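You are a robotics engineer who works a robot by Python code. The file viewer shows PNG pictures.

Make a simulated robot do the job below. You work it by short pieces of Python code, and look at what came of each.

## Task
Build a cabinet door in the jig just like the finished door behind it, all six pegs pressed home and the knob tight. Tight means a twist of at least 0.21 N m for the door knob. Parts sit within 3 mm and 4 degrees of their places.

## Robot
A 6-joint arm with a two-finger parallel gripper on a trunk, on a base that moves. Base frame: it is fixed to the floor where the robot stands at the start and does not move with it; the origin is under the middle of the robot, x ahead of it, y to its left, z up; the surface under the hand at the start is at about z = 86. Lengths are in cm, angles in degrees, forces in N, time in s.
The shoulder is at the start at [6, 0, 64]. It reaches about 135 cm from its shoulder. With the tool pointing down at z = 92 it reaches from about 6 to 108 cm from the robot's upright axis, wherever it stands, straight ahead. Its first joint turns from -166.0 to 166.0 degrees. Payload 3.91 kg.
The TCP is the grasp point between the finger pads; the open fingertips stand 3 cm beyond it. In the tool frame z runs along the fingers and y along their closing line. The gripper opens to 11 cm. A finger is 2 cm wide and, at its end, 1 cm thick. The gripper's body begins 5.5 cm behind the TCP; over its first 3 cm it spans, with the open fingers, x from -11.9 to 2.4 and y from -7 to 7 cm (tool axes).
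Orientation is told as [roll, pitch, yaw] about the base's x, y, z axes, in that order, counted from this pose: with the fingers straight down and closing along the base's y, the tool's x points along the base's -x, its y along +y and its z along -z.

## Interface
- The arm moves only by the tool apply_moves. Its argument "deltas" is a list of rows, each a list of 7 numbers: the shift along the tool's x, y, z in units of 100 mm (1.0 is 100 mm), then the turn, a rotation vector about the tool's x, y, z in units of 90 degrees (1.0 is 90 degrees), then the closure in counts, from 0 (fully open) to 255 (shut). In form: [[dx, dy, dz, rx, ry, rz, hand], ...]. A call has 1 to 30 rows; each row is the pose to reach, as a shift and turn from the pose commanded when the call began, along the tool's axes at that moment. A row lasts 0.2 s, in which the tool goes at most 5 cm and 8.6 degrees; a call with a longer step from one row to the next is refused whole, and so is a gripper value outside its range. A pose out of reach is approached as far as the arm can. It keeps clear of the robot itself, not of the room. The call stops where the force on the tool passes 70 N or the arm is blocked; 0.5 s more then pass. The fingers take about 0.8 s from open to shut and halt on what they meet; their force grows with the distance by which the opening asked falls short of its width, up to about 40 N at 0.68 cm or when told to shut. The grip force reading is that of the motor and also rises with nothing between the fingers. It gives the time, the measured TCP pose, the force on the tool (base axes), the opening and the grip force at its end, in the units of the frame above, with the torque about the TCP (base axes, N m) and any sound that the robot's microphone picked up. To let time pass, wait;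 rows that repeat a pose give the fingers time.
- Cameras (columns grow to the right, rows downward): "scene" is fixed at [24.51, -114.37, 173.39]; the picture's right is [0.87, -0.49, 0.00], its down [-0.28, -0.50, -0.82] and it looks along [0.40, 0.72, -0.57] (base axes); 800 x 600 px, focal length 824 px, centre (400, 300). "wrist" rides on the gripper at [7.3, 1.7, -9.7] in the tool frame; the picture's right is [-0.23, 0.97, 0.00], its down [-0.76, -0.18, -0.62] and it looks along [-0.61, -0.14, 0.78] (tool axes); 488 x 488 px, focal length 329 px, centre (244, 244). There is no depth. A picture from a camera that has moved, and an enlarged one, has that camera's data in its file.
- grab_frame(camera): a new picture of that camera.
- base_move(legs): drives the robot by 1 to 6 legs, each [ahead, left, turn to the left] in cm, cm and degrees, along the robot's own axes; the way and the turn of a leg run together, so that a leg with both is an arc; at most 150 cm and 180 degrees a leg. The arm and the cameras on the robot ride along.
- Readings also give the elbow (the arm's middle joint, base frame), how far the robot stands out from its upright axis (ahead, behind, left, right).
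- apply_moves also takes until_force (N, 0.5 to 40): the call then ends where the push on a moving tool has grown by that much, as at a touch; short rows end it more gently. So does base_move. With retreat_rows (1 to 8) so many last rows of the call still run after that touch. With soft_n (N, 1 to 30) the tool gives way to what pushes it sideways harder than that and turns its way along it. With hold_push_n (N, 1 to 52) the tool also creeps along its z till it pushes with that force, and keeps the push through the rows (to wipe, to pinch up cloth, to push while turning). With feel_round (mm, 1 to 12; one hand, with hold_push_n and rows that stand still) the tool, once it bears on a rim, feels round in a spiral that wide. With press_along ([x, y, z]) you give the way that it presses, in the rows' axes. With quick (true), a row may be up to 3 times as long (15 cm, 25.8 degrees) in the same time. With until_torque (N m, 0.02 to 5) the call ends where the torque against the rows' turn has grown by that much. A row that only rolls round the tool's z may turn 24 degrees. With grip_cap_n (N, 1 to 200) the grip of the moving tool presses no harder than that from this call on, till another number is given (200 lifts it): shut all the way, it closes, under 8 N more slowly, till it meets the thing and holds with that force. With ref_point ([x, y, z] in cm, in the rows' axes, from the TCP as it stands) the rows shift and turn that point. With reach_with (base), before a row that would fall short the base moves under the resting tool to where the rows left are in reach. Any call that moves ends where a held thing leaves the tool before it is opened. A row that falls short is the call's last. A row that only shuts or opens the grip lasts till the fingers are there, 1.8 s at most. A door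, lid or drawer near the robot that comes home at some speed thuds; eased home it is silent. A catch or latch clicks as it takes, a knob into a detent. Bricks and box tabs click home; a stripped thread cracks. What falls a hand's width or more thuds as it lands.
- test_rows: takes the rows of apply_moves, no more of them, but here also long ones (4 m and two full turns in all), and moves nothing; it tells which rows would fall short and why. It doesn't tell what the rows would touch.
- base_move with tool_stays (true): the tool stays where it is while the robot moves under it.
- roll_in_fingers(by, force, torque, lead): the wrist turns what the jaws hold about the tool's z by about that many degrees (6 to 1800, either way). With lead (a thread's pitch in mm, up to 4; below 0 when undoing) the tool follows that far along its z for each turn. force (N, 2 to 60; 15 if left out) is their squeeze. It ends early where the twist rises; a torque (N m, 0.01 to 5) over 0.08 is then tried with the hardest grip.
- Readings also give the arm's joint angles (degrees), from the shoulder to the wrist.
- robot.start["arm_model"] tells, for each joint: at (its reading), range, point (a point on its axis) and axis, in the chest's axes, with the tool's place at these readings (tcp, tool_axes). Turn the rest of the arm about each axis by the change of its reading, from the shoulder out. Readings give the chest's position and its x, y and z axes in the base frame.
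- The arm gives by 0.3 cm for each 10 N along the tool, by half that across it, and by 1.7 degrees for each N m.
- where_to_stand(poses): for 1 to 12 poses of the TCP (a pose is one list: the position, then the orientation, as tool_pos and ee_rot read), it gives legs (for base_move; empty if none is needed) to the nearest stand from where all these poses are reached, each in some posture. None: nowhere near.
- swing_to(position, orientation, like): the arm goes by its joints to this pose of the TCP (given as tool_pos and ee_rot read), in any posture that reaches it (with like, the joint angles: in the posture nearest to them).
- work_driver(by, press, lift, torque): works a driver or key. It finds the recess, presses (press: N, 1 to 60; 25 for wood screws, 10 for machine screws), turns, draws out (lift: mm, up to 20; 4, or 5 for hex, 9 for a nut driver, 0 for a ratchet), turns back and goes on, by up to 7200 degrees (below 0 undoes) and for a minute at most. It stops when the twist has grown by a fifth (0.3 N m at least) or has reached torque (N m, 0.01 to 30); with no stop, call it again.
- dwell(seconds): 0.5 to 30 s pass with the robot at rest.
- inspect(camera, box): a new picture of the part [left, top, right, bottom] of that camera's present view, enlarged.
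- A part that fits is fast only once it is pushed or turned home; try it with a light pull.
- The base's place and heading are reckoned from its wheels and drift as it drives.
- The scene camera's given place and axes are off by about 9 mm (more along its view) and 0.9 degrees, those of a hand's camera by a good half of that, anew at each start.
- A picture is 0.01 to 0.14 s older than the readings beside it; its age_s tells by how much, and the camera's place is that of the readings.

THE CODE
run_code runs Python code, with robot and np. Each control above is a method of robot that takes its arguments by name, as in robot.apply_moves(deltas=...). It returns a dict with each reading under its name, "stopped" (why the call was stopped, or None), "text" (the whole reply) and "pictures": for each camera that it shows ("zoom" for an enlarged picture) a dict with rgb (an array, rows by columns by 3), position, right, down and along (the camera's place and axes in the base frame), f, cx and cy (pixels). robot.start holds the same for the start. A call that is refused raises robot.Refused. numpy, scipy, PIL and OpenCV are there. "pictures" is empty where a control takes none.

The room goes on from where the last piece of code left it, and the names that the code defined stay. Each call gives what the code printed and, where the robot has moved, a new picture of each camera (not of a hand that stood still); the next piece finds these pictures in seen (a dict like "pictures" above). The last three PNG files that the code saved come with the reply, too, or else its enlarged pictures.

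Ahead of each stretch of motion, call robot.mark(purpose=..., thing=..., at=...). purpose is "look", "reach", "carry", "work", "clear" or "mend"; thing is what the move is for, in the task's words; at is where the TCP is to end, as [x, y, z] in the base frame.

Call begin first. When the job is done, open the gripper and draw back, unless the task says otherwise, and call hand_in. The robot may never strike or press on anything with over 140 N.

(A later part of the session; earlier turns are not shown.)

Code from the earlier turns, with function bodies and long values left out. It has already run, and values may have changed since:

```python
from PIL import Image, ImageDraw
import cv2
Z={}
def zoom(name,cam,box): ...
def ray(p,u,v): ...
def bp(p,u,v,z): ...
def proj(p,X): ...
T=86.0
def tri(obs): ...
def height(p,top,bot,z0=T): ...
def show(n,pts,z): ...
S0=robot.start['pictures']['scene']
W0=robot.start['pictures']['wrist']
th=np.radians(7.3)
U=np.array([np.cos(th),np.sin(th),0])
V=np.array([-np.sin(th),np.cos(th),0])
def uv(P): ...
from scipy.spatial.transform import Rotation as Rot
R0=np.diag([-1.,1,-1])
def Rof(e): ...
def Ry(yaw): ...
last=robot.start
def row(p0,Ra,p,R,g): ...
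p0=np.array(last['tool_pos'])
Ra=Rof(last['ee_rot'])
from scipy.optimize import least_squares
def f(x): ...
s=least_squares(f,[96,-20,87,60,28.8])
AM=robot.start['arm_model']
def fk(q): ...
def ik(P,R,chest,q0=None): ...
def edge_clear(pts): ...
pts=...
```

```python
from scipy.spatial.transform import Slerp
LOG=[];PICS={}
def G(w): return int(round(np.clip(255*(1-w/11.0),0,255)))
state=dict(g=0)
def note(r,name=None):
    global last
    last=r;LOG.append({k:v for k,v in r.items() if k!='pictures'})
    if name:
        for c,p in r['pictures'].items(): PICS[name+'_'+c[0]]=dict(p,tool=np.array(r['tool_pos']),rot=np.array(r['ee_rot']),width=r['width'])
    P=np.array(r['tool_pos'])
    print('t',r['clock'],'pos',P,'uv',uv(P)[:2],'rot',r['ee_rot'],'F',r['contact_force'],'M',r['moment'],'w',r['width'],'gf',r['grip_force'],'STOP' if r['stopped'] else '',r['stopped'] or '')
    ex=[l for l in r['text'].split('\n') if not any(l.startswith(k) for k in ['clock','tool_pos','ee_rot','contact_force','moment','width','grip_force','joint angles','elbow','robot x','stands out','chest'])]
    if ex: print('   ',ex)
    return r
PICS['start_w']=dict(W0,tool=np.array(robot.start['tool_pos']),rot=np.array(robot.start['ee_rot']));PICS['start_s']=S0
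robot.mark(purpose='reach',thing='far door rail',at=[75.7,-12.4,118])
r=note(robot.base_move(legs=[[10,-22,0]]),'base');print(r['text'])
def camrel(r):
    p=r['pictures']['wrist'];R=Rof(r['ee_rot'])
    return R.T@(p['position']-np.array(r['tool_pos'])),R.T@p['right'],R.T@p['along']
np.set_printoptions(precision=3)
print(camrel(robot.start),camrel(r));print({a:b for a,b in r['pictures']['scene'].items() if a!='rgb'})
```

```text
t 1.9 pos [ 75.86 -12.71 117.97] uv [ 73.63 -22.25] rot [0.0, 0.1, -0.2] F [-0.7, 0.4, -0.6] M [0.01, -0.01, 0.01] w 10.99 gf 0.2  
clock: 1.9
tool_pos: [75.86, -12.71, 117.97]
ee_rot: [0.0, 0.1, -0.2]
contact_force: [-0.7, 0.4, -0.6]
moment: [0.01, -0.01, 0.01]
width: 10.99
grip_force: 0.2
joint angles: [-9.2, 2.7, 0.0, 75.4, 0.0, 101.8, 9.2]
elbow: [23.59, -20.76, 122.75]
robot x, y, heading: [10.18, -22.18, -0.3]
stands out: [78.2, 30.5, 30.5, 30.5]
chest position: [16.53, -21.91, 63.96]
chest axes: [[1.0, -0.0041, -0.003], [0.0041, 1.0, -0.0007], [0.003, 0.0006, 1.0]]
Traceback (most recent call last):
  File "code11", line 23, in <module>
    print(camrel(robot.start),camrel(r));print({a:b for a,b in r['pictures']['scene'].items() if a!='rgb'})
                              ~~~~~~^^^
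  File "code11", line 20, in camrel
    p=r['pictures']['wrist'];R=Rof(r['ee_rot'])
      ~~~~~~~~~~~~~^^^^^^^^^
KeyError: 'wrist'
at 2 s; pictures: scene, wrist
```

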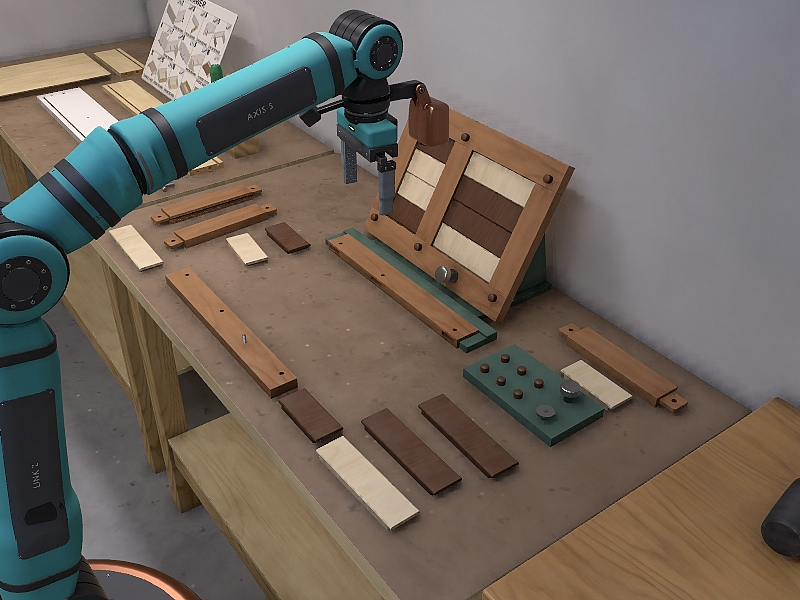

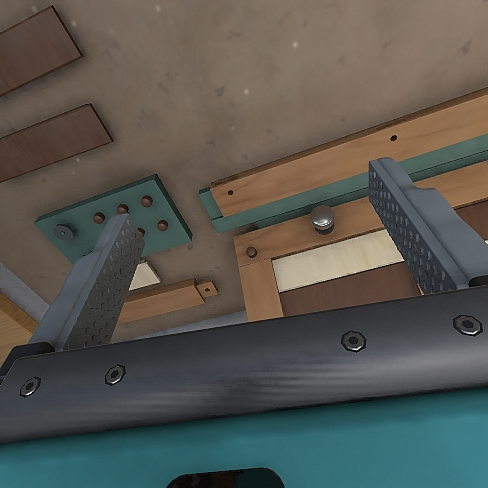

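```python
import time
def mosaic(name,cam='wrist',n=4,rows=None):
    W,Hh=(488,488) if cam=='wrist' else (800,600)
    img=np.zeros((Hh*n,W*n,3),np.uint8);P=None
    for j in (range(n) if rows is None else rows):
        for i in range(n):
            r=robot.inspect(camera=cam,box=[i*W//n,j*Hh//n,(i+1)*W//n,(j+1)*Hh//n]);p=r['pictures']['zoom']
            img[j*Hh:(j+1)*Hh,i*W:(i+1)*W]=p['rgb']
            if P is None: P=dict(p);P['cx']=p['cx']+i*W;P['cy']=p['cy']+j*Hh
    P['rgb']=img;P['tool']=np.array(last['tool_pos']);P['rot']=np.array(last['ee_rot']);P['width']=last['width'];P['cam']=cam
    PICS[name]=P;return P
def view(p,box=None,s=1,fn='v.png',marks=(),grid=0):
    im=Image.fromarray(p['rgb'])
    if box is None: box=[0,0,*im.size]
    im=im.crop(box).resize((int((box[2]-box[0])*s),int((box[3]-box[1])*s)),Image.LANCZOS)
    d=ImageDraw.Draw(im)
    for m in marks:
        x,y=(m[0]-box[0])*s,(m[1]-box[1])*s
        d.line([x-4,y,x+4,y],fill=(0,255,0));d.line([x,y-4,x,y+4],fill=(0,255,0))
    im.save(fn)
t=time.time();m=mosaic('base',rows=[0,1,2]);print(time.time()-t,{a:b for a,b in m.items() if a!='rgb'})
def camrel(p):
    R=Rof(p['rot'])
    return R.T@(p['position']-p['tool']),R.T@p['right'],R.T@p['along']
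np.set_printoptions(precision=3)
print(camrel(PICS['start_w']),camrel(m))
view(m,[0,0,1952,1464],.5)
```

```text
11.374329328536987 {'position': array([ 68.73, -10.92, 127.64]), 'right': array([0.231, 0.973, 0.   ]), 'down': array([ 0.762, -0.181,  0.622]), 'along': array([ 0.605, -0.144, -0.783]), 'f': 1316.7, 'cx': 976.0, 'cy': 976.0, 'age_s': 0.023, 'tool': array([ 75.86, -12.71, 117.97]), 'rot': array([ 0. ,  0.1, -0.2]), 'width': 10.99, 'cam': 'wrist'}
(array([ 7.177,  1.58 , -9.527]), array([-0.227,  0.974,  0.   ]), array([-0.607, -0.142,  0.782])) (array([ 7.153,  1.765, -9.658]), array([-0.228,  0.974, -0.   ]), array([-0.607, -0.142,  0.782]))
at 2 s; pictures: v.png
```

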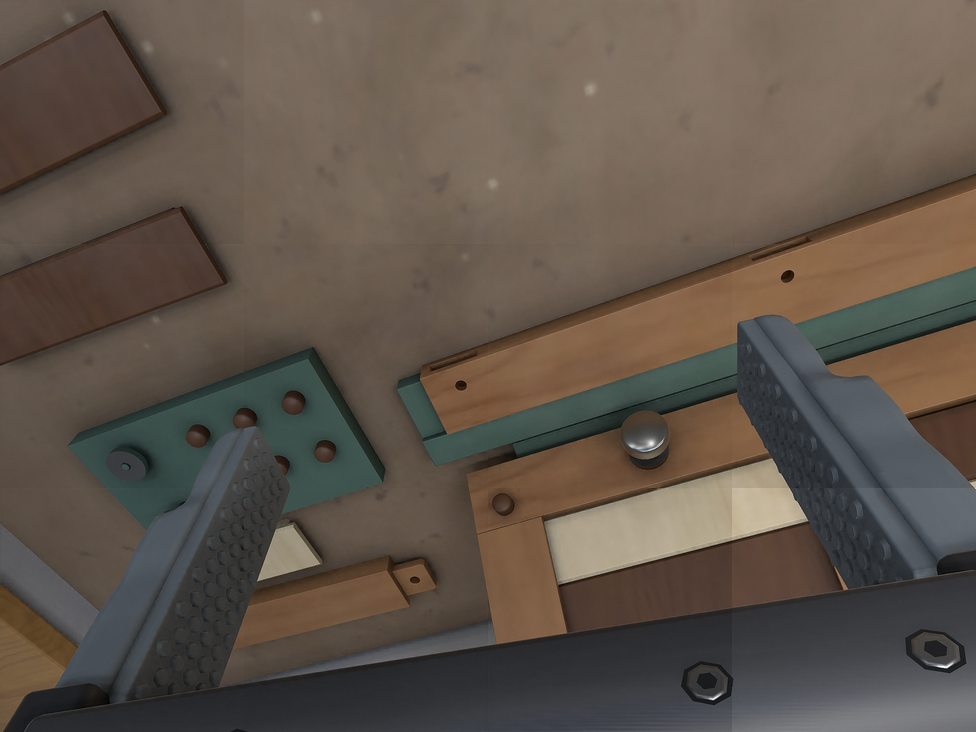

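```python
CMD=dict(p=np.array([75.9,-12.66,117.96]),R=Rof([0,0.1,-0.22]),g=0)
def yaw_of(R): return Rot.from_matrix(R@R0.T).as_euler('xyz',degrees=True)[2]
def W(u,v,z): return U*u+V*v+np.array([0,0,z])
def plan(keys,blend=5.0,vmax=4.5,acc=1.6,vend=0.8,v0=0.8):
    # keys: (pos, yaw or None, grip or None); returns list of (pos,R,g)
    y0=yaw_of(CMD['R']);K=[np.r_[CMD['p'],y0,CMD['g']]]
    for k in keys:
        K.append(np.r_[k[0],K[-1][3] if k[1] is None else k[1],K[-1][4] if len(k)<3 or k[2] is None else k[2]])
    K=np.array(K)
    def dist(a,b): return max(np.linalg.norm((a-b)[:3]),abs(a[3]-b[3])*4.5/8.0,1e-6)
    P=[K[0]];bl=blend if hasattr(blend,'__len__') else [blend]*len(K)
    for i in range(1,len(K)-1):
        d0,d1=dist(K[i-1],K[i]),dist(K[i],K[i+1]);b=bl[i-1]
        a=K[i]+(K[i-1]-K[i])*min(b/d0,.5);c=K[i]+(K[i+1]-K[i])*min(b/d1,.5)
        for t in np.linspace(0,1,15): P.append((1-t)**2*a+2*t*(1-t)*K[i]+t*t*c)
    P.append(K[-1]);P=np.array(P)
    s=np.r_[0,np.cumsum([dist(a,b) for a,b in zip(P[:-1],P[1:])])];L=s[-1]
    for n in range(1,200):
        i=np.arange(n);st=np.minimum(vmax,np.minimum(v0+acc*i+.0,vend+acc*(n-1-i)))
        if st.sum()>=L: break
    ss=np.cumsum(st)*L/st.sum()
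    Q=np.array([np.interp(ss,s,P[:,j]) for j in range(5)]).T
    return [(q[:3],Ry(q[3]),q[4]) for q in Q]
def run(poses,name=None,**kw):
    rows=[row(CMD['p'],CMD['R'],p,R,g) for p,R,g in poses]
    r=robot.apply_moves(deltas=rows,**kw)
    CMD['p'],CMD['R'],CMD['g']=np.array(poses[-1][0],float),poses[-1][1],int(round(poses[-1][2]))
    note(r,name);LOG[-1]['cmd']=CMD['p'].copy()
    print('    meas-cmd',np.array(r['tool_pos'])-CMD['p'],'rows',len(rows))
    return r
def go(keys,name=None,opts={},**kw):
    ps=plan(keys,**kw)
    while len(ps)>30:
        run(ps[:len(ps)//2],**opts);ps=ps[len(ps)//2:]
    return run(ps,name,**opts)
robot.mark(purpose='reach',thing='far door rail',at=[107,-40.4,89.4])
r=go([([90,-36,114],55,G(9.5)),([107,-40.6,99],97,G(8.0))],'hovC',blend=14)
print(r['text']);print(camrel(PICS['hovC_w']))
m=mosaic('hovC',rows=[0,1,2]);view(m,[0,0,1952,1464],.5);print(camrel(m))
```

```text
t 6.1 pos [106.98 -40.55  99.12] uv [100.96  -53.815] rot [0.0, -0.1, 97.1] F [0.8, 0.1, -0.2] M [-0.02, -0.01, 0.0] w 8.04 gf 0.0  
    ["joints allow a turn about the tool's z of: [280.0, -60.0]"]
    meas-cmd [-0.02  0.05  0.12] rows 15
clock: 6.1
tool_pos: [106.98, -40.55, 99.12]
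ee_rot: [0.0, -0.1, 97.1]
contact_force: [0.8, 0.1, -0.2]
moment: [-0.02, -0.01, 0.0]
width: 8.04
grip_force: 0.0
joint angles: [11.4, 35.3, 0.0, 48.4, 0.1, 96.0, -108.8]
elbow: [53.42, -29.41, 109.74]
joints allow a turn about the tool's z of: [280.0, -60.0]
robot x, y, heading: [10.18, -22.17, -0.3]
stands out: [102.7, 30.4, 30.5, 30.5]
chest position: [16.51, -22.13, 63.89]
chest axes: [[1.0, -0.004, -0.0057], [0.004, 1.0, 0.0009], [0.0057, -0.001, 1.0]]
Traceback (most recent call last):
  File "code13", line 39, in <module>
    print(r['text']);print(camrel(PICS['hovC_w']))
                                  ~~~~^^^^^^^^^^
KeyError: 'hovC_w'
at 6 s; pictures: scene, wrist
```

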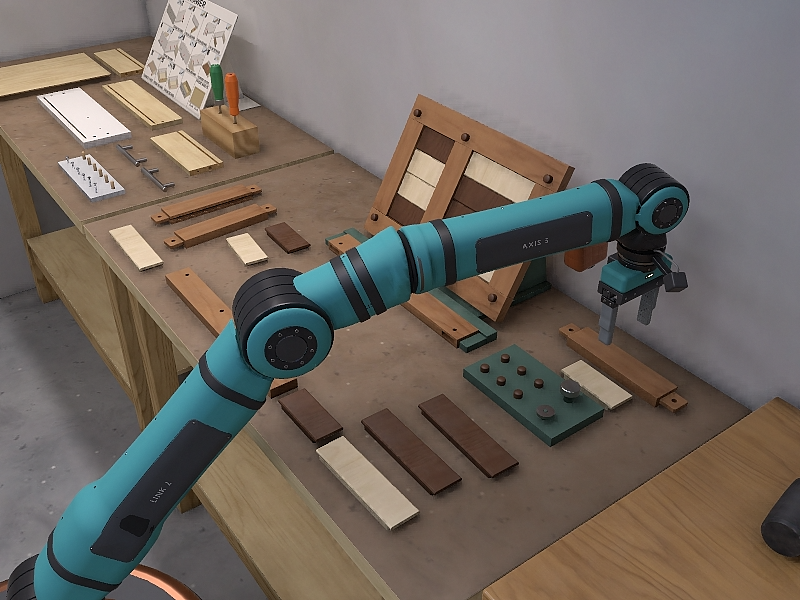

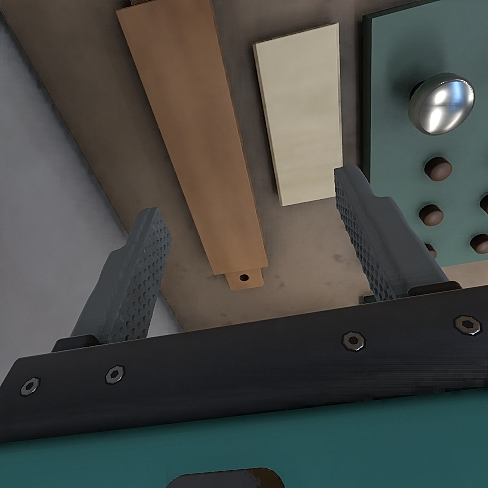

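```python
m=mosaic('hovC',rows=[0,1,2]);m['cmd']=CMD['p'].copy();print(camrel(m))
view(m,[400,0,1176,700],1.2,'a.png');view(m,[1176,0,1952,776],1.2,'b.png');view(m,[400,600,1952,1300],.8,'c.png')
```

```text
(array([ 7.519,  1.634, -9.663]), array([-0.225,  0.974, -0.001]), array([-0.608, -0.14 ,  0.781]))
at 6 s; pictures: a.png, b.png, c.png
```

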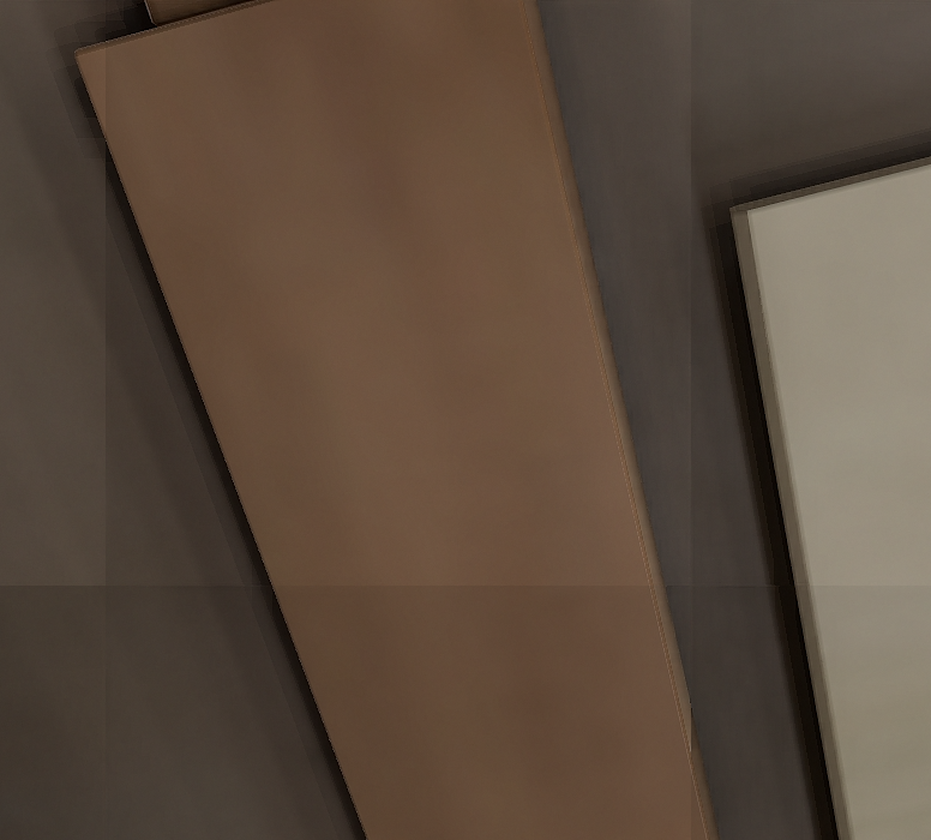

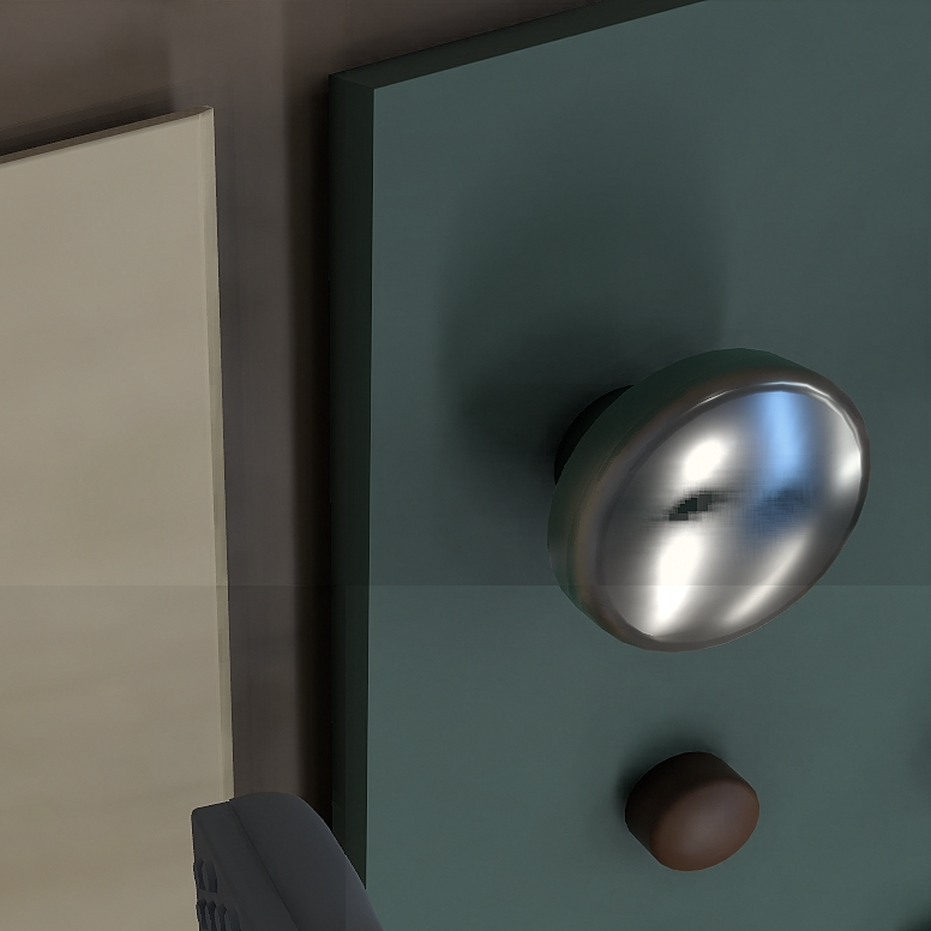

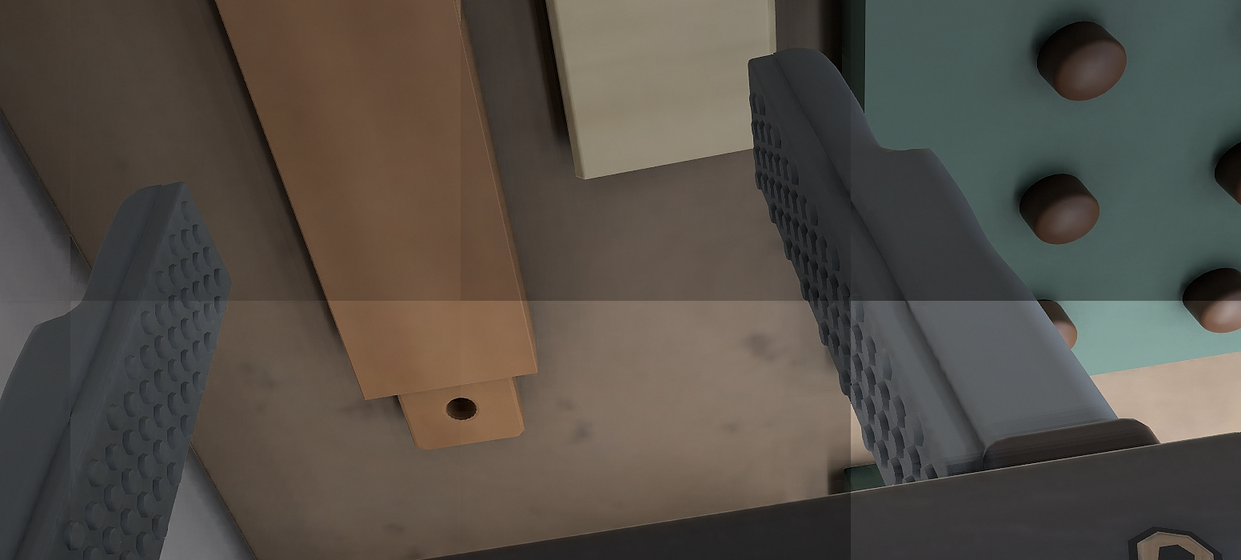

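```python
def sheet(items,half=24,s=5,fn='v.png',cols=5):
    # items: (pic,u,v,label)
    n=len(items);w=2*half*s;rws=(n+cols-1)//cols
    im=Image.new('RGB',(w*min(n,cols),w*rws))
    for k,(p,u,v,lab) in enumerate(items):
        M=np.array([[s,0,-(u-.5-half)*s-.5],[0,s,-(v-.5-half)*s-.5]],float)
        c=cv2.warpAffine(p['rgb'],M,(w,w),flags=cv2.INTER_CUBIC).astype(float)
        lo,hi=np.percentile(c,1),np.percentile(c,99);c=np.clip((c-lo)/(hi-lo+1e-6)*235+10,0,255).astype(np.uint8)
        c=Image.fromarray(c);d=ImageDraw.Draw(c);m=w//2
        for a,b in [(-14,-4),(4,14)]: d.line([m+a,m,m+b,m],fill=(0,255,0));d.line([m,m+a,m,m+b],fill=(0,255,0))
        d.text((3,3),lab,fill=(255,255,0));d.rectangle([0,0,w-1,w-1],outline=(0,0,0))
        im.paste(c,((k%cols)*w,(k//cols)*w))
    im.save(fn)
B=PICS['base'];C=PICS['hovC']
PICS.update({'S'+k:dict(v,cam='scene') for k,v in Z.items()})
OBS=[('h2','base',1574,552),('h3','base',922,770),('s3','base',842,752),('s4','base',892,866),('t1','base',618,714),('t2','base',766,964),('t4','base',140,890),('c1','base',778,1138),('c2','base',820,1208),('ch1','base',829,1159),
('c1','hovC',1071,1065),('c2','hovC',856,1100),('c3','hovC',463,46),('ch1','hovC',976,1110),('t3','hovC',1488,74),
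('h1','SjigL',182,187),('h2','SjigL',517,441),('h3','SjigR',317,278),('s3','SjigR',337,357),('s4','SjigR',512,281),('t1','Stray',19,154),('t2','Stray',292,23),('t3','Stray',769,369),('t4','Stray',489,527),('c1','SrailC',73,121),('c2','SrailC',189,68),('c3','SrailC',701,411),('c4','SrailC',583,476),('ch1','SrailC',92,85)]
FING=[('base',-1,1,510,852),('base',-1,-1,580,966),('base',1,1,1476,646),('base',1,-1,1476,794),('hovC',-1,1,631,829),('hovC',-1,-1,689,954),('hovC',1,1,1336,675),('hovC',1,-1,1345,831)]
sheet([(PICS[p],u,v,n+' '+p) for n,p,u,v in OBS],fn='a.png',cols=6,half=20)
sheet([(PICS[p],u,v,p) for p,a,b,u,v in FING],half=40,s=4,cols=4,fn='b.png')
```

```text
at 6 s; pictures: a.png, b.png
```

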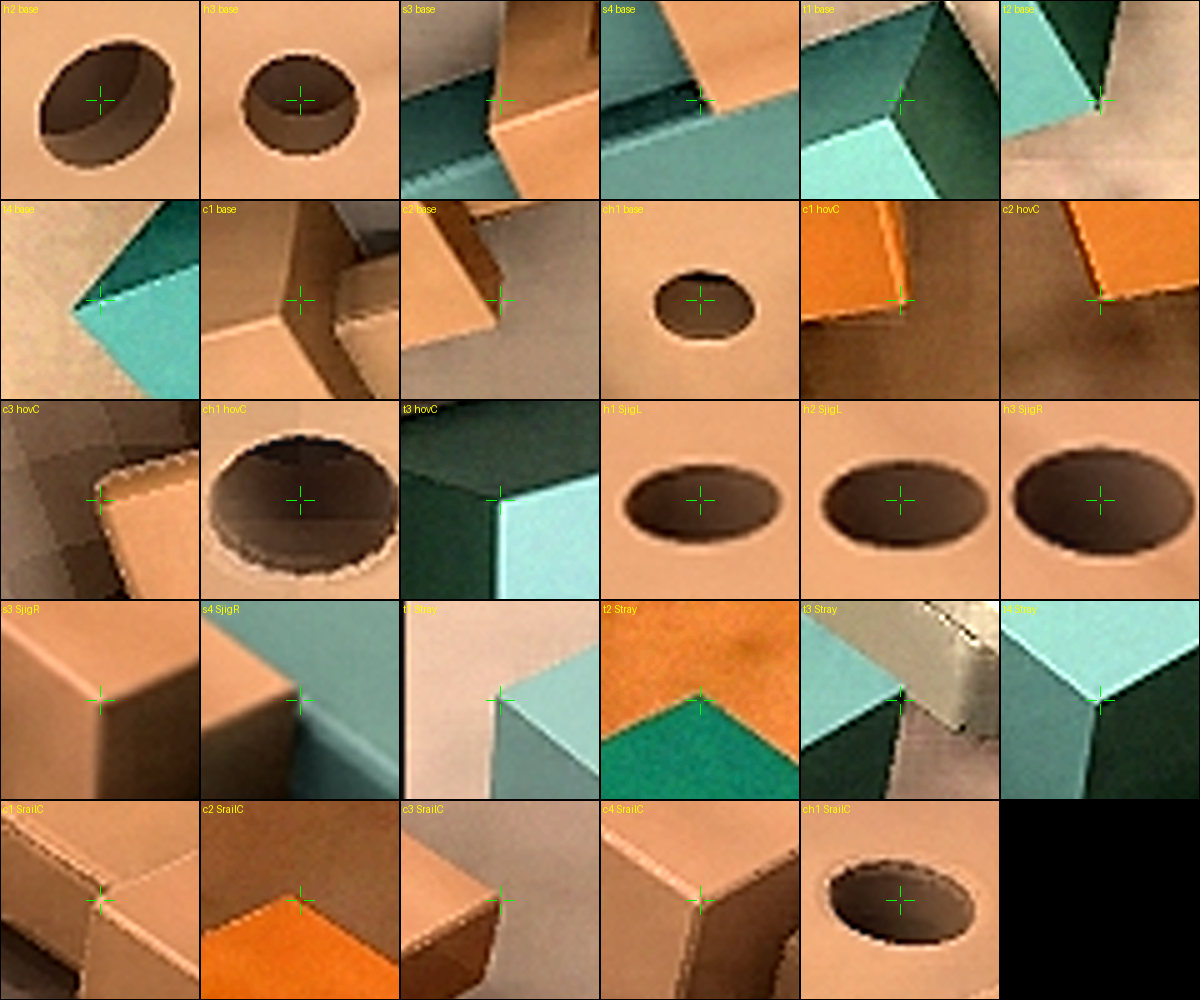

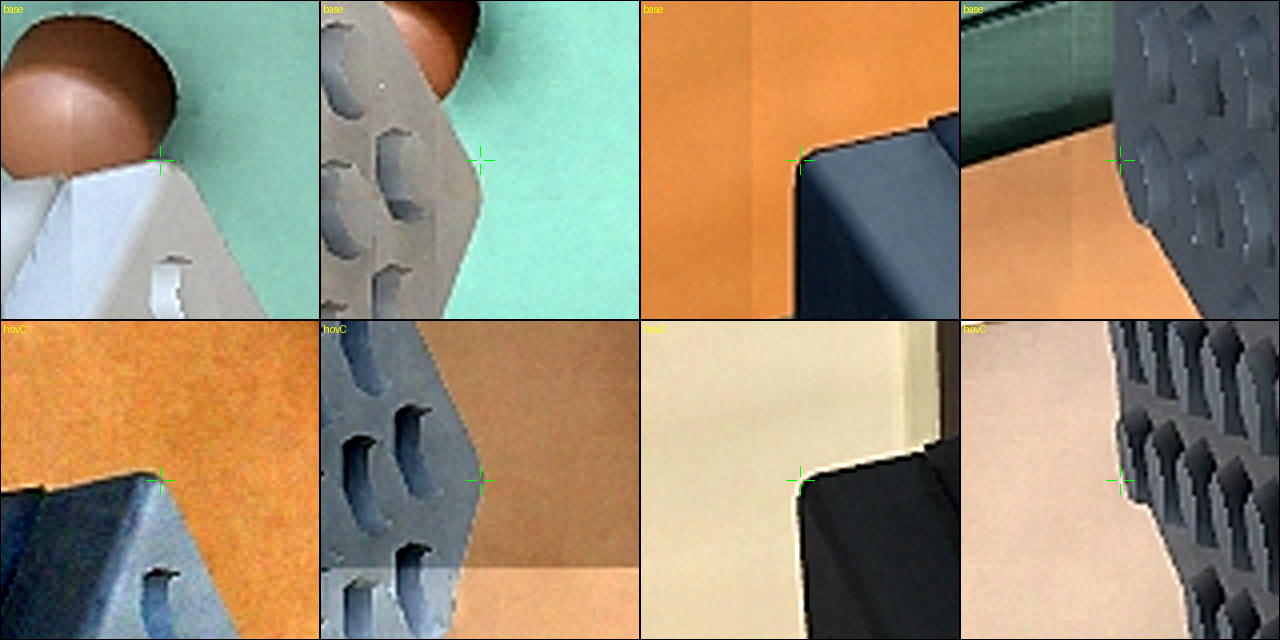

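```python
OBS=[('h2','base',1575.2,552.8),('h3','base',922.2,771),('s3','base',840,758),('s4','base',895.6,868.8),('t1','base',615.8,717.4),('t2','base',765.6,965.6),('t4','base',134.6,892),('c1','base',774,1140.8),('c2','base',819.6,1212.8),('ch1','base',829.8,1160),
('c1','hovC',1071,1066.2),('c2','hovC',856.2,1100),('c3','hovC',463,47),('ch1','hovC',977,1111),('t3','hovC',1487.8,74.2),
('h1','SjigL',182.4,187.8),('h2','SjigL',518,441.8),('h3','SjigR',317.8,278.2),('s3','SjigR',337.2,357.4),('s4','SjigR',511.5,279),('t1','Stray',18.5,153),('t2','Stray',292,21.5),('t3','Stray',769.5,366.5),('t4','Stray',488.5,527.5),('c1','SrailC',73,121),('c2','SrailC',188,67),('c3','SrailC',701,410.5),('c4','SrailC',583,476.5),('ch1','SrailC',92.4,85.4)]
FING=[('base',-1,1,513,851.5),('base',-1,-1,580.7,974),('base',1,1,1475,644.5),('base',1,-1,1474.3,797),('hovC',-1,1,630,827),('hovC',-1,-1,689.7,953.5),('hovC',1,1,1334.7,674.7),('hovC',1,-1,1345,829)]
def orth(M):
    u,s,vt=np.linalg.svd(M);return u@vt
def camR(p): return orth(np.array([p['right'],p['down'],p['along']]).T)
Rc0=orth(np.mean([Rof(PICS[k]['rot']).T@camR(PICS[k]) for k in ['start_w','base','hovC']],0));tc0=np.array([7.3,1.7,-9.7])
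Rs0=camR(S0);ts0=np.array(S0['position'])
def rv(x): return Rot.from_rotvec(np.radians(x)).as_matrix()
PICS['base']['cmd']=np.array([75.9,-12.66,117.96])
def toolpose(p):
    R=camR(p)@Rc0.T
    a=np.array(p['position'])-R@tc0
    return (a+p['tool'])/2,R
LEV={'h1':'top','h2':'top','h3':'top','s3':'top','s4':'top','c1':'top','c2':'top','c3':'top','c4':'top','t1':'tray','t2':'tray','t3':'tray','t4':'tray'}
CAL=dict(w=np.zeros(6),s=np.zeros(6),f=np.array([1,3,0.]),d={},X={},lev={})
def campose(name,cal=None):
    cal=cal or CAL;p=PICS[name]
    if p.get('cam')=='scene': return ts0+cal['s'][:3],rv(cal['s'][3:])@Rs0
    t,R=p['tp'] if 'tp' in p else toolpose(p);d=cal['d'].get(name,np.zeros(6))
    t=t+d[:3];R=rv(d[3:])@R
    return t+R@(tc0+cal['w'][:3]),R@rv(cal['w'][3:])@Rc0
def cam(name,cal=None):
    t,R=campose(name,cal);return dict(PICS[name],position=t,right=R[:,0],down=R[:,1],along=R[:,2])
def camtool(name,cal=None):
    cal=cal or CAL;R=rv(cal['w'][3:])@Rc0
    return dict(PICS[name],position=tc0+cal['w'][:3],right=R[:,0],down=R[:,1],along=R[:,2])
EXTRA=[]
def BA(verbose=True,sp=0.08,sr=0.08):
    names=sorted({o[0] for o in OBS});views=sorted({o[1] for o in OBS if PICS[o[1]].get('cam')!='scene'});levs=sorted(set(LEV.values()))
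    for v in views: PICS[v].setdefault('tp',toolpose(PICS[v]))
    X0=[]
    for n in names:
        ob=[(cam(p),u,v) for k,p,u,v in OBS if k==n]
        X0.append(CAL['X'].get(n,bp(*ob[0],88.)))
    def un(x):
        c=dict(w=x[:6],s=x[6:12],f=x[12:15]);k=15
        c['d']={v:x[k+6*i:k+6*i+6] for i,v in enumerate(views)};k+=6*len(views)
        c['lev']={l:x[k+i] for i,l in enumerate(levs)};k+=len(levs)
        c['X']={n:x[k+3*i:k+3*i+3] for i,n in enumerate(names)};return c
    def f(x):
        c=un(x);cs={p:cam(p,c) for p in {o[1] for o in OBS}};r=[]
        for n,p,u,v in OBS: r.append((proj(cs[p],c['X'][n])-[u,v])/1.2)
        for p,sy,sx,u,v in FING: r.append((proj(camtool(p,c),[sx*c['f'][0],sy*(PICS[p]['width']/2+c['f'][2]),c['f'][1]])-[u,v])/3)
        r+=[c['w'][:3]/.35,c['w'][3:]/.35,c['s'][:3]/.8,c['s'][3:]/.7,(c['f']-[1,3,0])/[.08,.08,.08]]
        for v in views: r+=[c['d'][v][:3]/PICS[v].get('sp',sp),c['d'][v][3:]/sr]
        for n in names:
            r.append([(c['X'][n][2]-c['lev'][LEV[n]])/.02] if n in LEV else [(c['X'][n][2]-87)/10])
        for e in EXTRA: r.append(np.atleast_1d(e(c)))
        return np.concatenate(r)
    x0=np.r_[CAL['w'],CAL['s'],CAL['f'],np.concatenate([CAL['d'].get(v,np.zeros(6)) for v in views]),[CAL['lev'].get(l,88.) for l in levs],np.concatenate(X0)]
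    s=least_squares(f,x0,loss='soft_l1',f_scale=2.);CAL.update(un(s.x))
    sd=np.sqrt(np.diag(np.linalg.inv(s.jac.T@s.jac)))
    print('w',CAL['w'],'sd',sd[:6]);print('s',CAL['s'],'f',CAL['f'],'lev',CAL['lev'])
    if verbose:
        for v in views: print(v,CAL['d'][v])
        for n in names: print(n,CAL['X'][n],uv(CAL['X'][n])[:2],[(p,np.round(proj(cam(p),CAL['X'][n])-[u,v],1).tolist()) for k,p,u,v in OBS if k==n])
        print('fing',s.fun[2*len(OBS):2*len(OBS)+2*len(FING)]*3)
BA()
```

```text
w [ 0.679 -0.028 -0.225 -0.231 -0.235  0.174] sd [0.089 0.048 0.141 0.14  0.159 0.12 ]
s [ 0.127 -0.521 -0.233  0.486 -0.571  0.051] f [ 0.961  3.009 -0.014] lev {'top': np.float64(87.68784503987264), 'tray': np.float64(87.52683226327483)}
base [ 0.027  0.021  0.008 -0.005 -0.025  0.044]
hovC [-0.028 -0.016 -0.006 -0.01   0.009 -0.028]
c1 [106.22  -28.949  87.687] [101.681 -42.211] [('base', [0.3, 0.8]), ('hovC', [0.1, -0.4]), ('SrailC', [-0.4, -0.1])]
c2 [111.096 -28.456  87.689] [106.579 -42.342] [('base', [-0.2, -0.1]), ('hovC', [-0.3, -0.1]), ('SrailC', [-0.4, -0.0])]
c3 [113.09  -48.166  87.686] [106.053 -62.146] [('hovC', [0.0, -0.1]), ('SrailC', [-0.1, -0.2])]
c4 [108.185 -48.677  87.688] [101.123 -62.028] [('SrailC', [-0.0, -0.0])]
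ch1 [108.488 -27.196  87.084] [104.153 -40.76 ] [('base', [-0.1, -0.1]), ('hovC', [-0.0, 0.2]), ('SrailC', [0.1, 0.2])]
h1 [85.497 18.624 87.688] [87.171  7.609] [('SjigL', [0.0, -0.0])]
h2 [87.339  3.816 87.687] [87.115 -7.313] [('base', [-0.1, -0.1]), ('SjigL', [0.1, -0.1])]
h3 [ 90.011 -17.95   87.692] [ 87.    -29.242] [('base', [0.4, -0.2]), ('SjigR', [0.2, 0.3])]
s3 [ 88.844 -20.582  87.689] [ 85.509 -31.704] [('base', [0.1, -0.2]), ('SjigR', [0.1, 0.0])]
s4 [ 93.734 -19.984  87.684] [ 90.435 -31.732] [('base', [-0.4, -0.1]), ('SjigR', [-0.0, -0.4])]
t1 [ 85.657 -27.551  87.525] [ 81.462 -38.212] [('base', [-0.2, 0.1]), ('Stray', [-0.1, -0.2])]
t2 [ 97.006 -26.151  87.528] [ 92.897 -38.265] [('base', [0.1, -0.1]), ('Stray', [0.1, 0.1])]
t3 [ 99.487 -46.384  87.525] [ 92.787 -58.65 ] [('hovC', [0.2, 0.2]), ('Stray', [0.6, 0.0])]
t4 [ 88.148 -47.789  87.53 ] [ 81.361 -58.603] [('base', [0.3, 0.3]), ('Stray', [-0.2, 0.5])]
fing [-1.232 -1.311 -0.843  1.143  0.649  1.333  1.067  2.514  0.114 -1.902  0.865 -0.069 -0.989  1.225 -0.626 -3.796]
at 6 s; pictures: none, as the robot has not moved
```

```python
th=np.radians(7.04);U=np.array([np.cos(th),np.sin(th),0]);V=np.array([-np.sin(th),np.cos(th),0])
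T=85.65
PICS['S0']=dict(S0,cam='scene')
for u,v in [(400,731),(722,1297)]: print('bench back edge',uv(bp(cam('hovC'),u,v,T)))
for n,(u,v) in dict(tFL=(84,224),tFR=(400,600),tBL=(335,152),tBR=(750,412)).items(): print(n,uv(bp(cam('S0'),u,v,T)))
X=CAL['X'];cC=(X['c1']+X['c2']+X['c3']+X['c4'])/4;print(cC,uv(cC))
print(robot.test_rows(deltas=[row(CMD['p'],CMD['R'],[109.65,-38.56,89],Ry(95.7),70)])['text'])
zoom('tmp','scene',[540,150,740,350]);
```

```text
bench back edge [113.338 -51.81   85.65 ]
bench back edge [113.34 -33.42  85.65]
tFL [48.126 50.645 85.65 ]
tFR [ 47.9   -66.326  85.65 ]
tBL [112.886  50.939  85.65 ]
tBR [112.9   -70.994  85.65 ]
[109.648 -38.562  87.688] [104.095 -51.71   87.688]
every row is in reach
at 6 s; pictures: scene, wrist, 081_zoom.png
```

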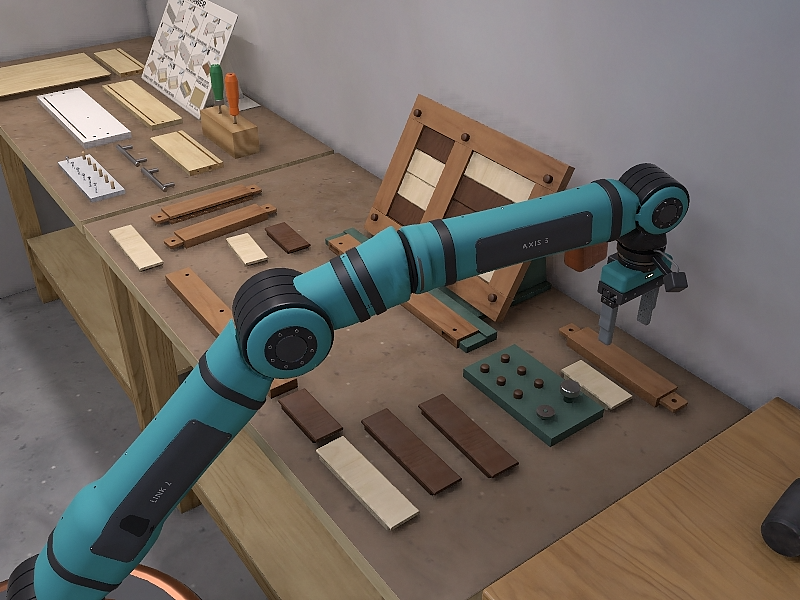

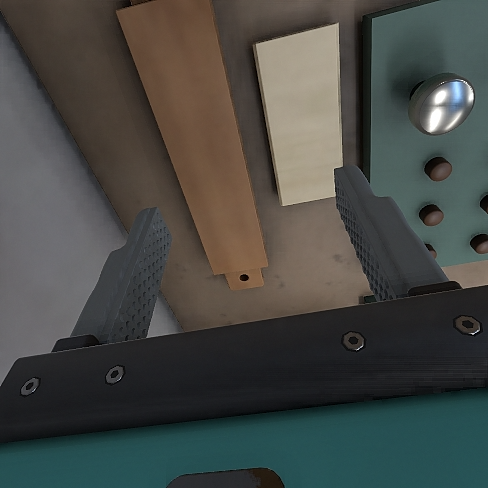

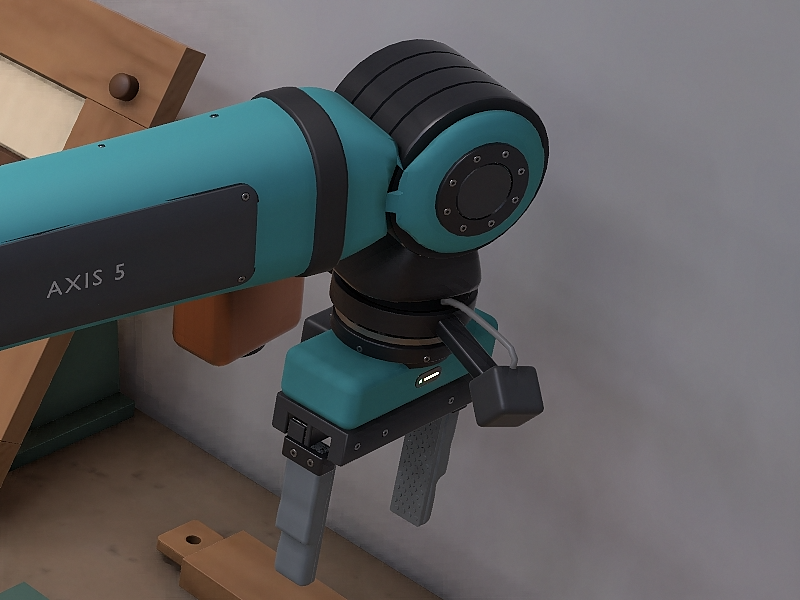

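```python
for u,v in [(1009,173),(1121,822)]: print('slat edge',uv(bp(cam('hovC'),u,v,T+1.2)))
robot.mark(purpose='reach',thing='far door rail',at=[109.65,-38.56,89.1])
r=go([([109.65,-38.56,94.5],95.73,G(6.5)),([109.65,-38.56,89.1],95.73,G(6.5))],blend=2.5,vmax=2.5,acc=.8,vend=.4)
m=mosaic('atC',rows=[0,1,2]);m['cmd']=CMD['p'].copy();print(camrel(m),toolpose(m)[0]-CMD['p'])
view(m,[0,0,1952,1464],.5,marks=[proj(cam('atC'),X[k]) for k in ['c1','c2','ch1','t2']])
```

```text
slat edge [ 99.608 -58.496  86.85 ]
slat edge [ 99.8   -47.193  86.85 ]
t 8.1 pos [109.49 -38.55  89.37] uv [103.94  -51.679] rot [-0.1, 0.1, 95.7] F [0.0, -0.8, -0.8] M [0.01, -0.02, 0.01] w 6.54 gf 0.0  
    ["joints allow a turn about the tool's z of: [270.0, -60.0]"]
    meas-cmd [-0.16  0.01  0.27] rows 7
(array([ 7.478,  1.452, -9.57 ]), array([-0.227,  0.974, -0.002]), array([-0.608, -0.14 ,  0.782])) [-0.034 -0.066  0.205]
at 8 s; pictures: scene, wrist, v.png
```

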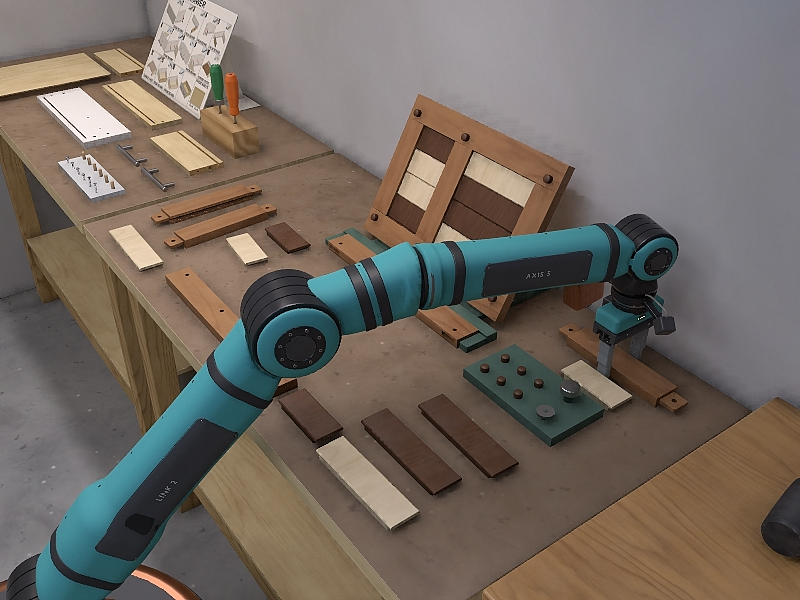

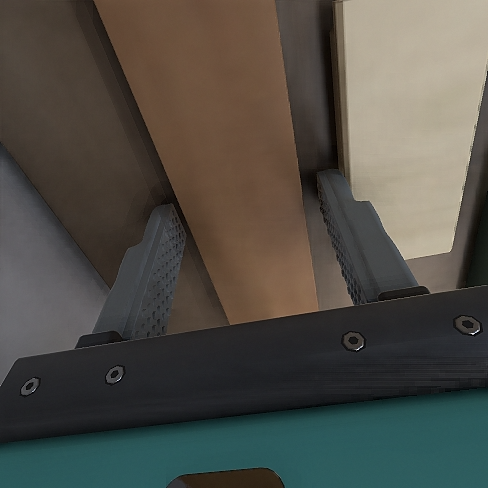

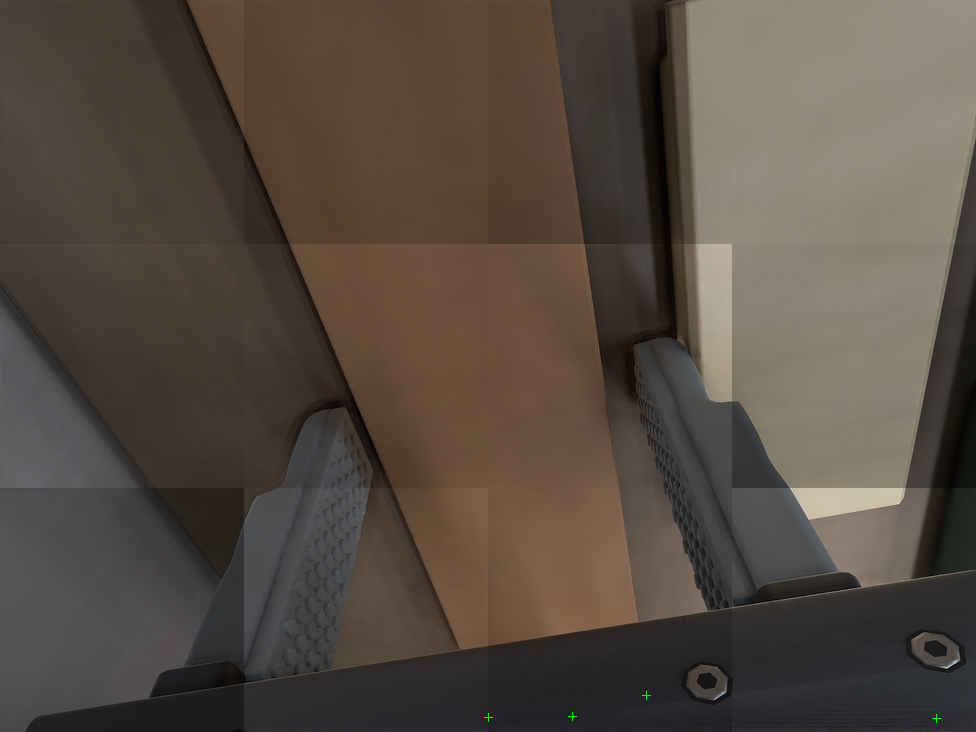

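```python
from scipy.ndimage import map_coordinates,gaussian_filter1d
def edge2d(p,a,b,R=12,n=24,sig=1.2,pol=0,avg=3):
    a=np.array(a,float);b=np.array(b,float);d=(b-a)/np.linalg.norm(b-a);nn=np.array([-d[1],d[0]])
    img=p['rgb'];out=[];ts=np.arange(-R,R+.01,.25)
    for t in np.linspace(0,1,n):
        c=a+(b-a)*t
        Q=c[None,None]+ts[None,:,None]*nn+np.arange(-avg,avg+1)[:,None,None]*d
        if Q.min()<1 or Q[...,0].max()>img.shape[1]-2 or Q[...,1].max()>img.shape[0]-2: continue
        x0,y0=int(Q[...,0].min())-1,int(Q[...,1].min())-1;sub=img[max(y0,0):int(Q[...,1].max())+3,max(x0,0):int(Q[...,0].max())+3].astype(float)
        pr=np.stack([map_coordinates(sub[...,k],[Q[...,1]-.5-max(y0,0),Q[...,0]-.5-max(x0,0)],order=1,mode='nearest').mean(0) for k in range(3)],-1)
        g=gaussian_filter1d(pr,sig*4,axis=0,order=1)
        mg=np.linalg.norm(g,axis=1) if pol==0 else np.maximum(pol*g.sum(1),0)
        i=np.argmax(mg)
        if 0<i<len(ts)-1: out.append(c+ts[i]*nn)
    out=np.array(out)
    if len(out)<3: return out
    # robust line
    best=None
    for i in range(len(out)):
        for j in range(i+1,len(out)):
            e=out[j]-out[i];e/=np.linalg.norm(e);res=np.abs((out-out[i])@np.array([-e[1],e[0]]));sc=np.minimum(res,1.).sum()
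            if best is None or sc<best[0]: best=(sc,res<1.)
    return out[best[1]]
def edge3d(p,A,B,**kw): return edge2d(p,proj(p,A),proj(p,B),**kw)
ct=camtool('atC')
eL=edge2d(ct,(400,25),(900,1260),R=16);eR=edge2d(ct,(1108,40),(1272,1220),R=16)
for z in [1.2,1.4,1.6]:
    a=np.array([bp(ct,*e,z) for e in eL]);b=np.array([bp(ct,*e,z) for e in eR])
    fa,fb=np.polyfit(a[:,0],a[:,1],1),np.polyfit(b[:,0],b[:,1],1)
    print(z,len(a),len(b),np.degrees(fa[0]),np.degrees(fb[0]),fa[1],fb[1],'width',fb[1]-fa[1])
```

```text
1.2 24 21 -0.013993142371664028 0.020757864353214483 -2.344348859244589 2.4463572964213878 width 4.790706155665976
1.4 24 21 -0.013993142371662472 0.020757864353208585 -2.4165926316259543 2.4603244161733455 width 4.876917047799299
1.6 24 21 -0.01399314237165784 0.020757864353216176 -2.488836404007318 2.4742915359253 width 4.963127939932618
at 8 s; pictures: none, as the robot has not moved
```

```python
H=T+2.04
def showc(n,pts,z):
    P=np.array([bp(cam(n),u,v,z) for u,v in pts]);print(n,z);print(uv(P));return P
showc('Sst2a',[(67,114),(228,62),(214,112),(444,352),(599,567)],H)
showc('Sst2b',[(302,463),(481,387),(377,356),(132,153)],H)
showc('SjigL',[(83,166),(243,111),(182.4,187.8),(518,441.8)],H)
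showc('SjigR',[(337,357),(512,279),(317.8,278.2)],H)
showc('SrailA',[(91,247),(146,294),(611,153),(552,109),(166,380),(231,432),(700,267),(631,221)],H)
showc('SrailC',[(92.4,85.4),(682,489),(25,77),(97,46),(757,492),(683,540)],H-.5)
showc('SjigL',[(99,196),(173,252),(428,449),(509,510)],H-.45)
robot.mark(purpose='reach',thing='far door rail',at=[109.65,-38.56,88.8])
p=np.array([109.65,-38.56,88.8])
r=run([(p,CMD['R'],G(6.5)),(p,CMD['R'],255)])
```

```text
Sst2a 87.69000000000001
[[ 53.141  17.583  87.69 ]
 [ 58.096  17.515  87.69 ]
 [ 56.626  15.209  87.69 ]
 [ 56.627   0.289  87.69 ]
 [ 55.568 -10.81   87.69 ]]
Sst2b 87.69000000000001
[[ 53.197 -24.111  87.69 ]
 [ 58.085 -24.151  87.69 ]
 [ 56.624 -21.638  87.69 ]
 [ 55.574 -10.777  87.69 ]]
SjigL 87.69000000000001
[[85.656 10.43  87.69 ]
 [90.568 10.421 87.69 ]
 [87.133  8.001 87.69 ]
 [87.141 -6.925 87.69 ]]
SjigR 87.69000000000001
[[ 85.655 -31.3    87.69 ]
 [ 90.572 -31.345  87.69 ]
 [ 87.138 -28.834  87.69 ]]
SrailA 87.69000000000001
[[63.325 43.981 87.69 ]
 [63.516 39.19  87.69 ]
 [83.309 39.477 87.69 ]
 [83.213 44.392 87.69 ]
 [61.452 32.556 87.69 ]
 [61.808 27.628 87.69 ]
 [81.562 28.903 87.69 ]
 [81.204 33.81  87.69 ]]
SrailC 87.19000000000001
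[[104.228 -40.371  87.19 ]
 [103.735 -63.191  87.19 ]
 [102.854 -38.84   87.19 ]
 [105.86  -38.986  87.19 ]
 [105.314 -64.485  87.19 ]
 [102.055 -64.559  87.19 ]]
SjigL 87.24000000000001
[[85.571  9.558 87.24 ]
 [85.6    6.086 87.24 ]
 [85.591 -5.339 87.24 ]
 [85.627 -8.696 87.24 ]]
t 9.2 pos [109.7  -38.59  89.22] uv [104.143 -51.744] rot [-0.1, 0.1, 95.7] F [-0.1, -0.2, 4.0] M [0.47, 0.06, 0.03] w 4.95 gf 40.2  
    ["joints allow a turn about the tool's z of: [270.0, -60.0]"]
    meas-cmd [ 0.05 -0.03  0.42] rows 2
at 9 s; pictures: scene, wrist
```

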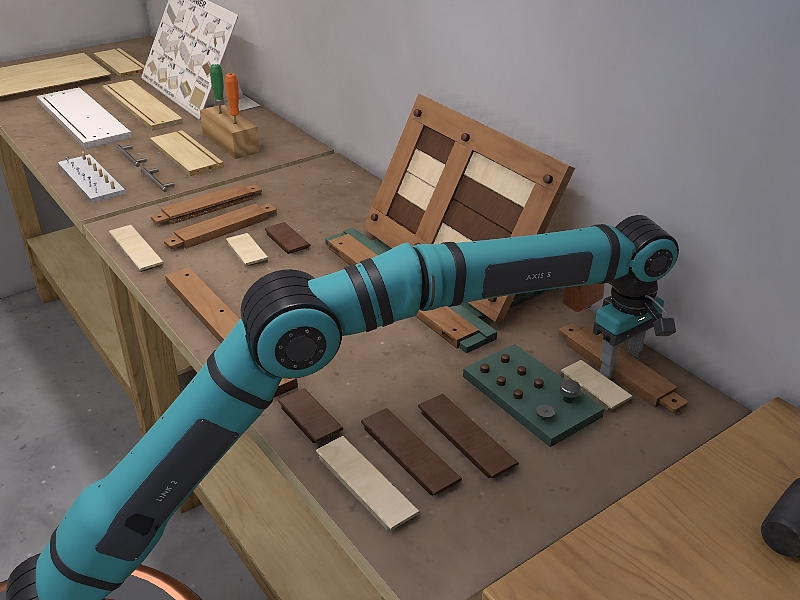

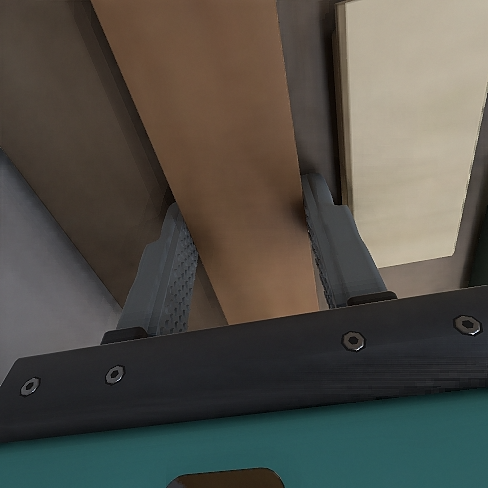

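```python
robot.mark(purpose='carry',thing='left door rail',at=list(W(71.9,8.0,89.0)))
r=go([(W(104.0,-51.7,98.5),95.73),(W(76,-48,99),80),(W(71.9,-14,98),7.04),(W(71.9,0.5,96.0),7.04)],blend=[5,10,8])
m=mosaic('hov1',rows=[0,1,2]);m['cmd']=CMD['p'].copy();print(camrel(m),toolpose(m)[0]-CMD['p'])
view(m,[0,0,1952,1464],.6,marks=[proj(cam('hov1'),X[k]) for k in ['h1','h2','h3']])
zoom('tmp','scene',[220,200,420,350]);
```

```text
t 15.1 pos [71.37  9.35 96.13] uv [71.978  0.532] rot [0.2, 0.2, 7.0] F [-0.2, -0.1, -0.7] M [0.03, 0.01, 0.01] w 4.95 gf 40.2  
    ["joints allow a turn about the tool's z of: [150.0, -190.0]"]
    meas-cmd [0.073 0.042 0.13 ] rows 23
(array([ 7.285,  1.619, -9.699]), array([-0.224,  0.975,  0.002]), array([-0.608, -0.141,  0.782])) [0.088 0.003 0.131]
at 15 s; pictures: scene, wrist, v.png
```

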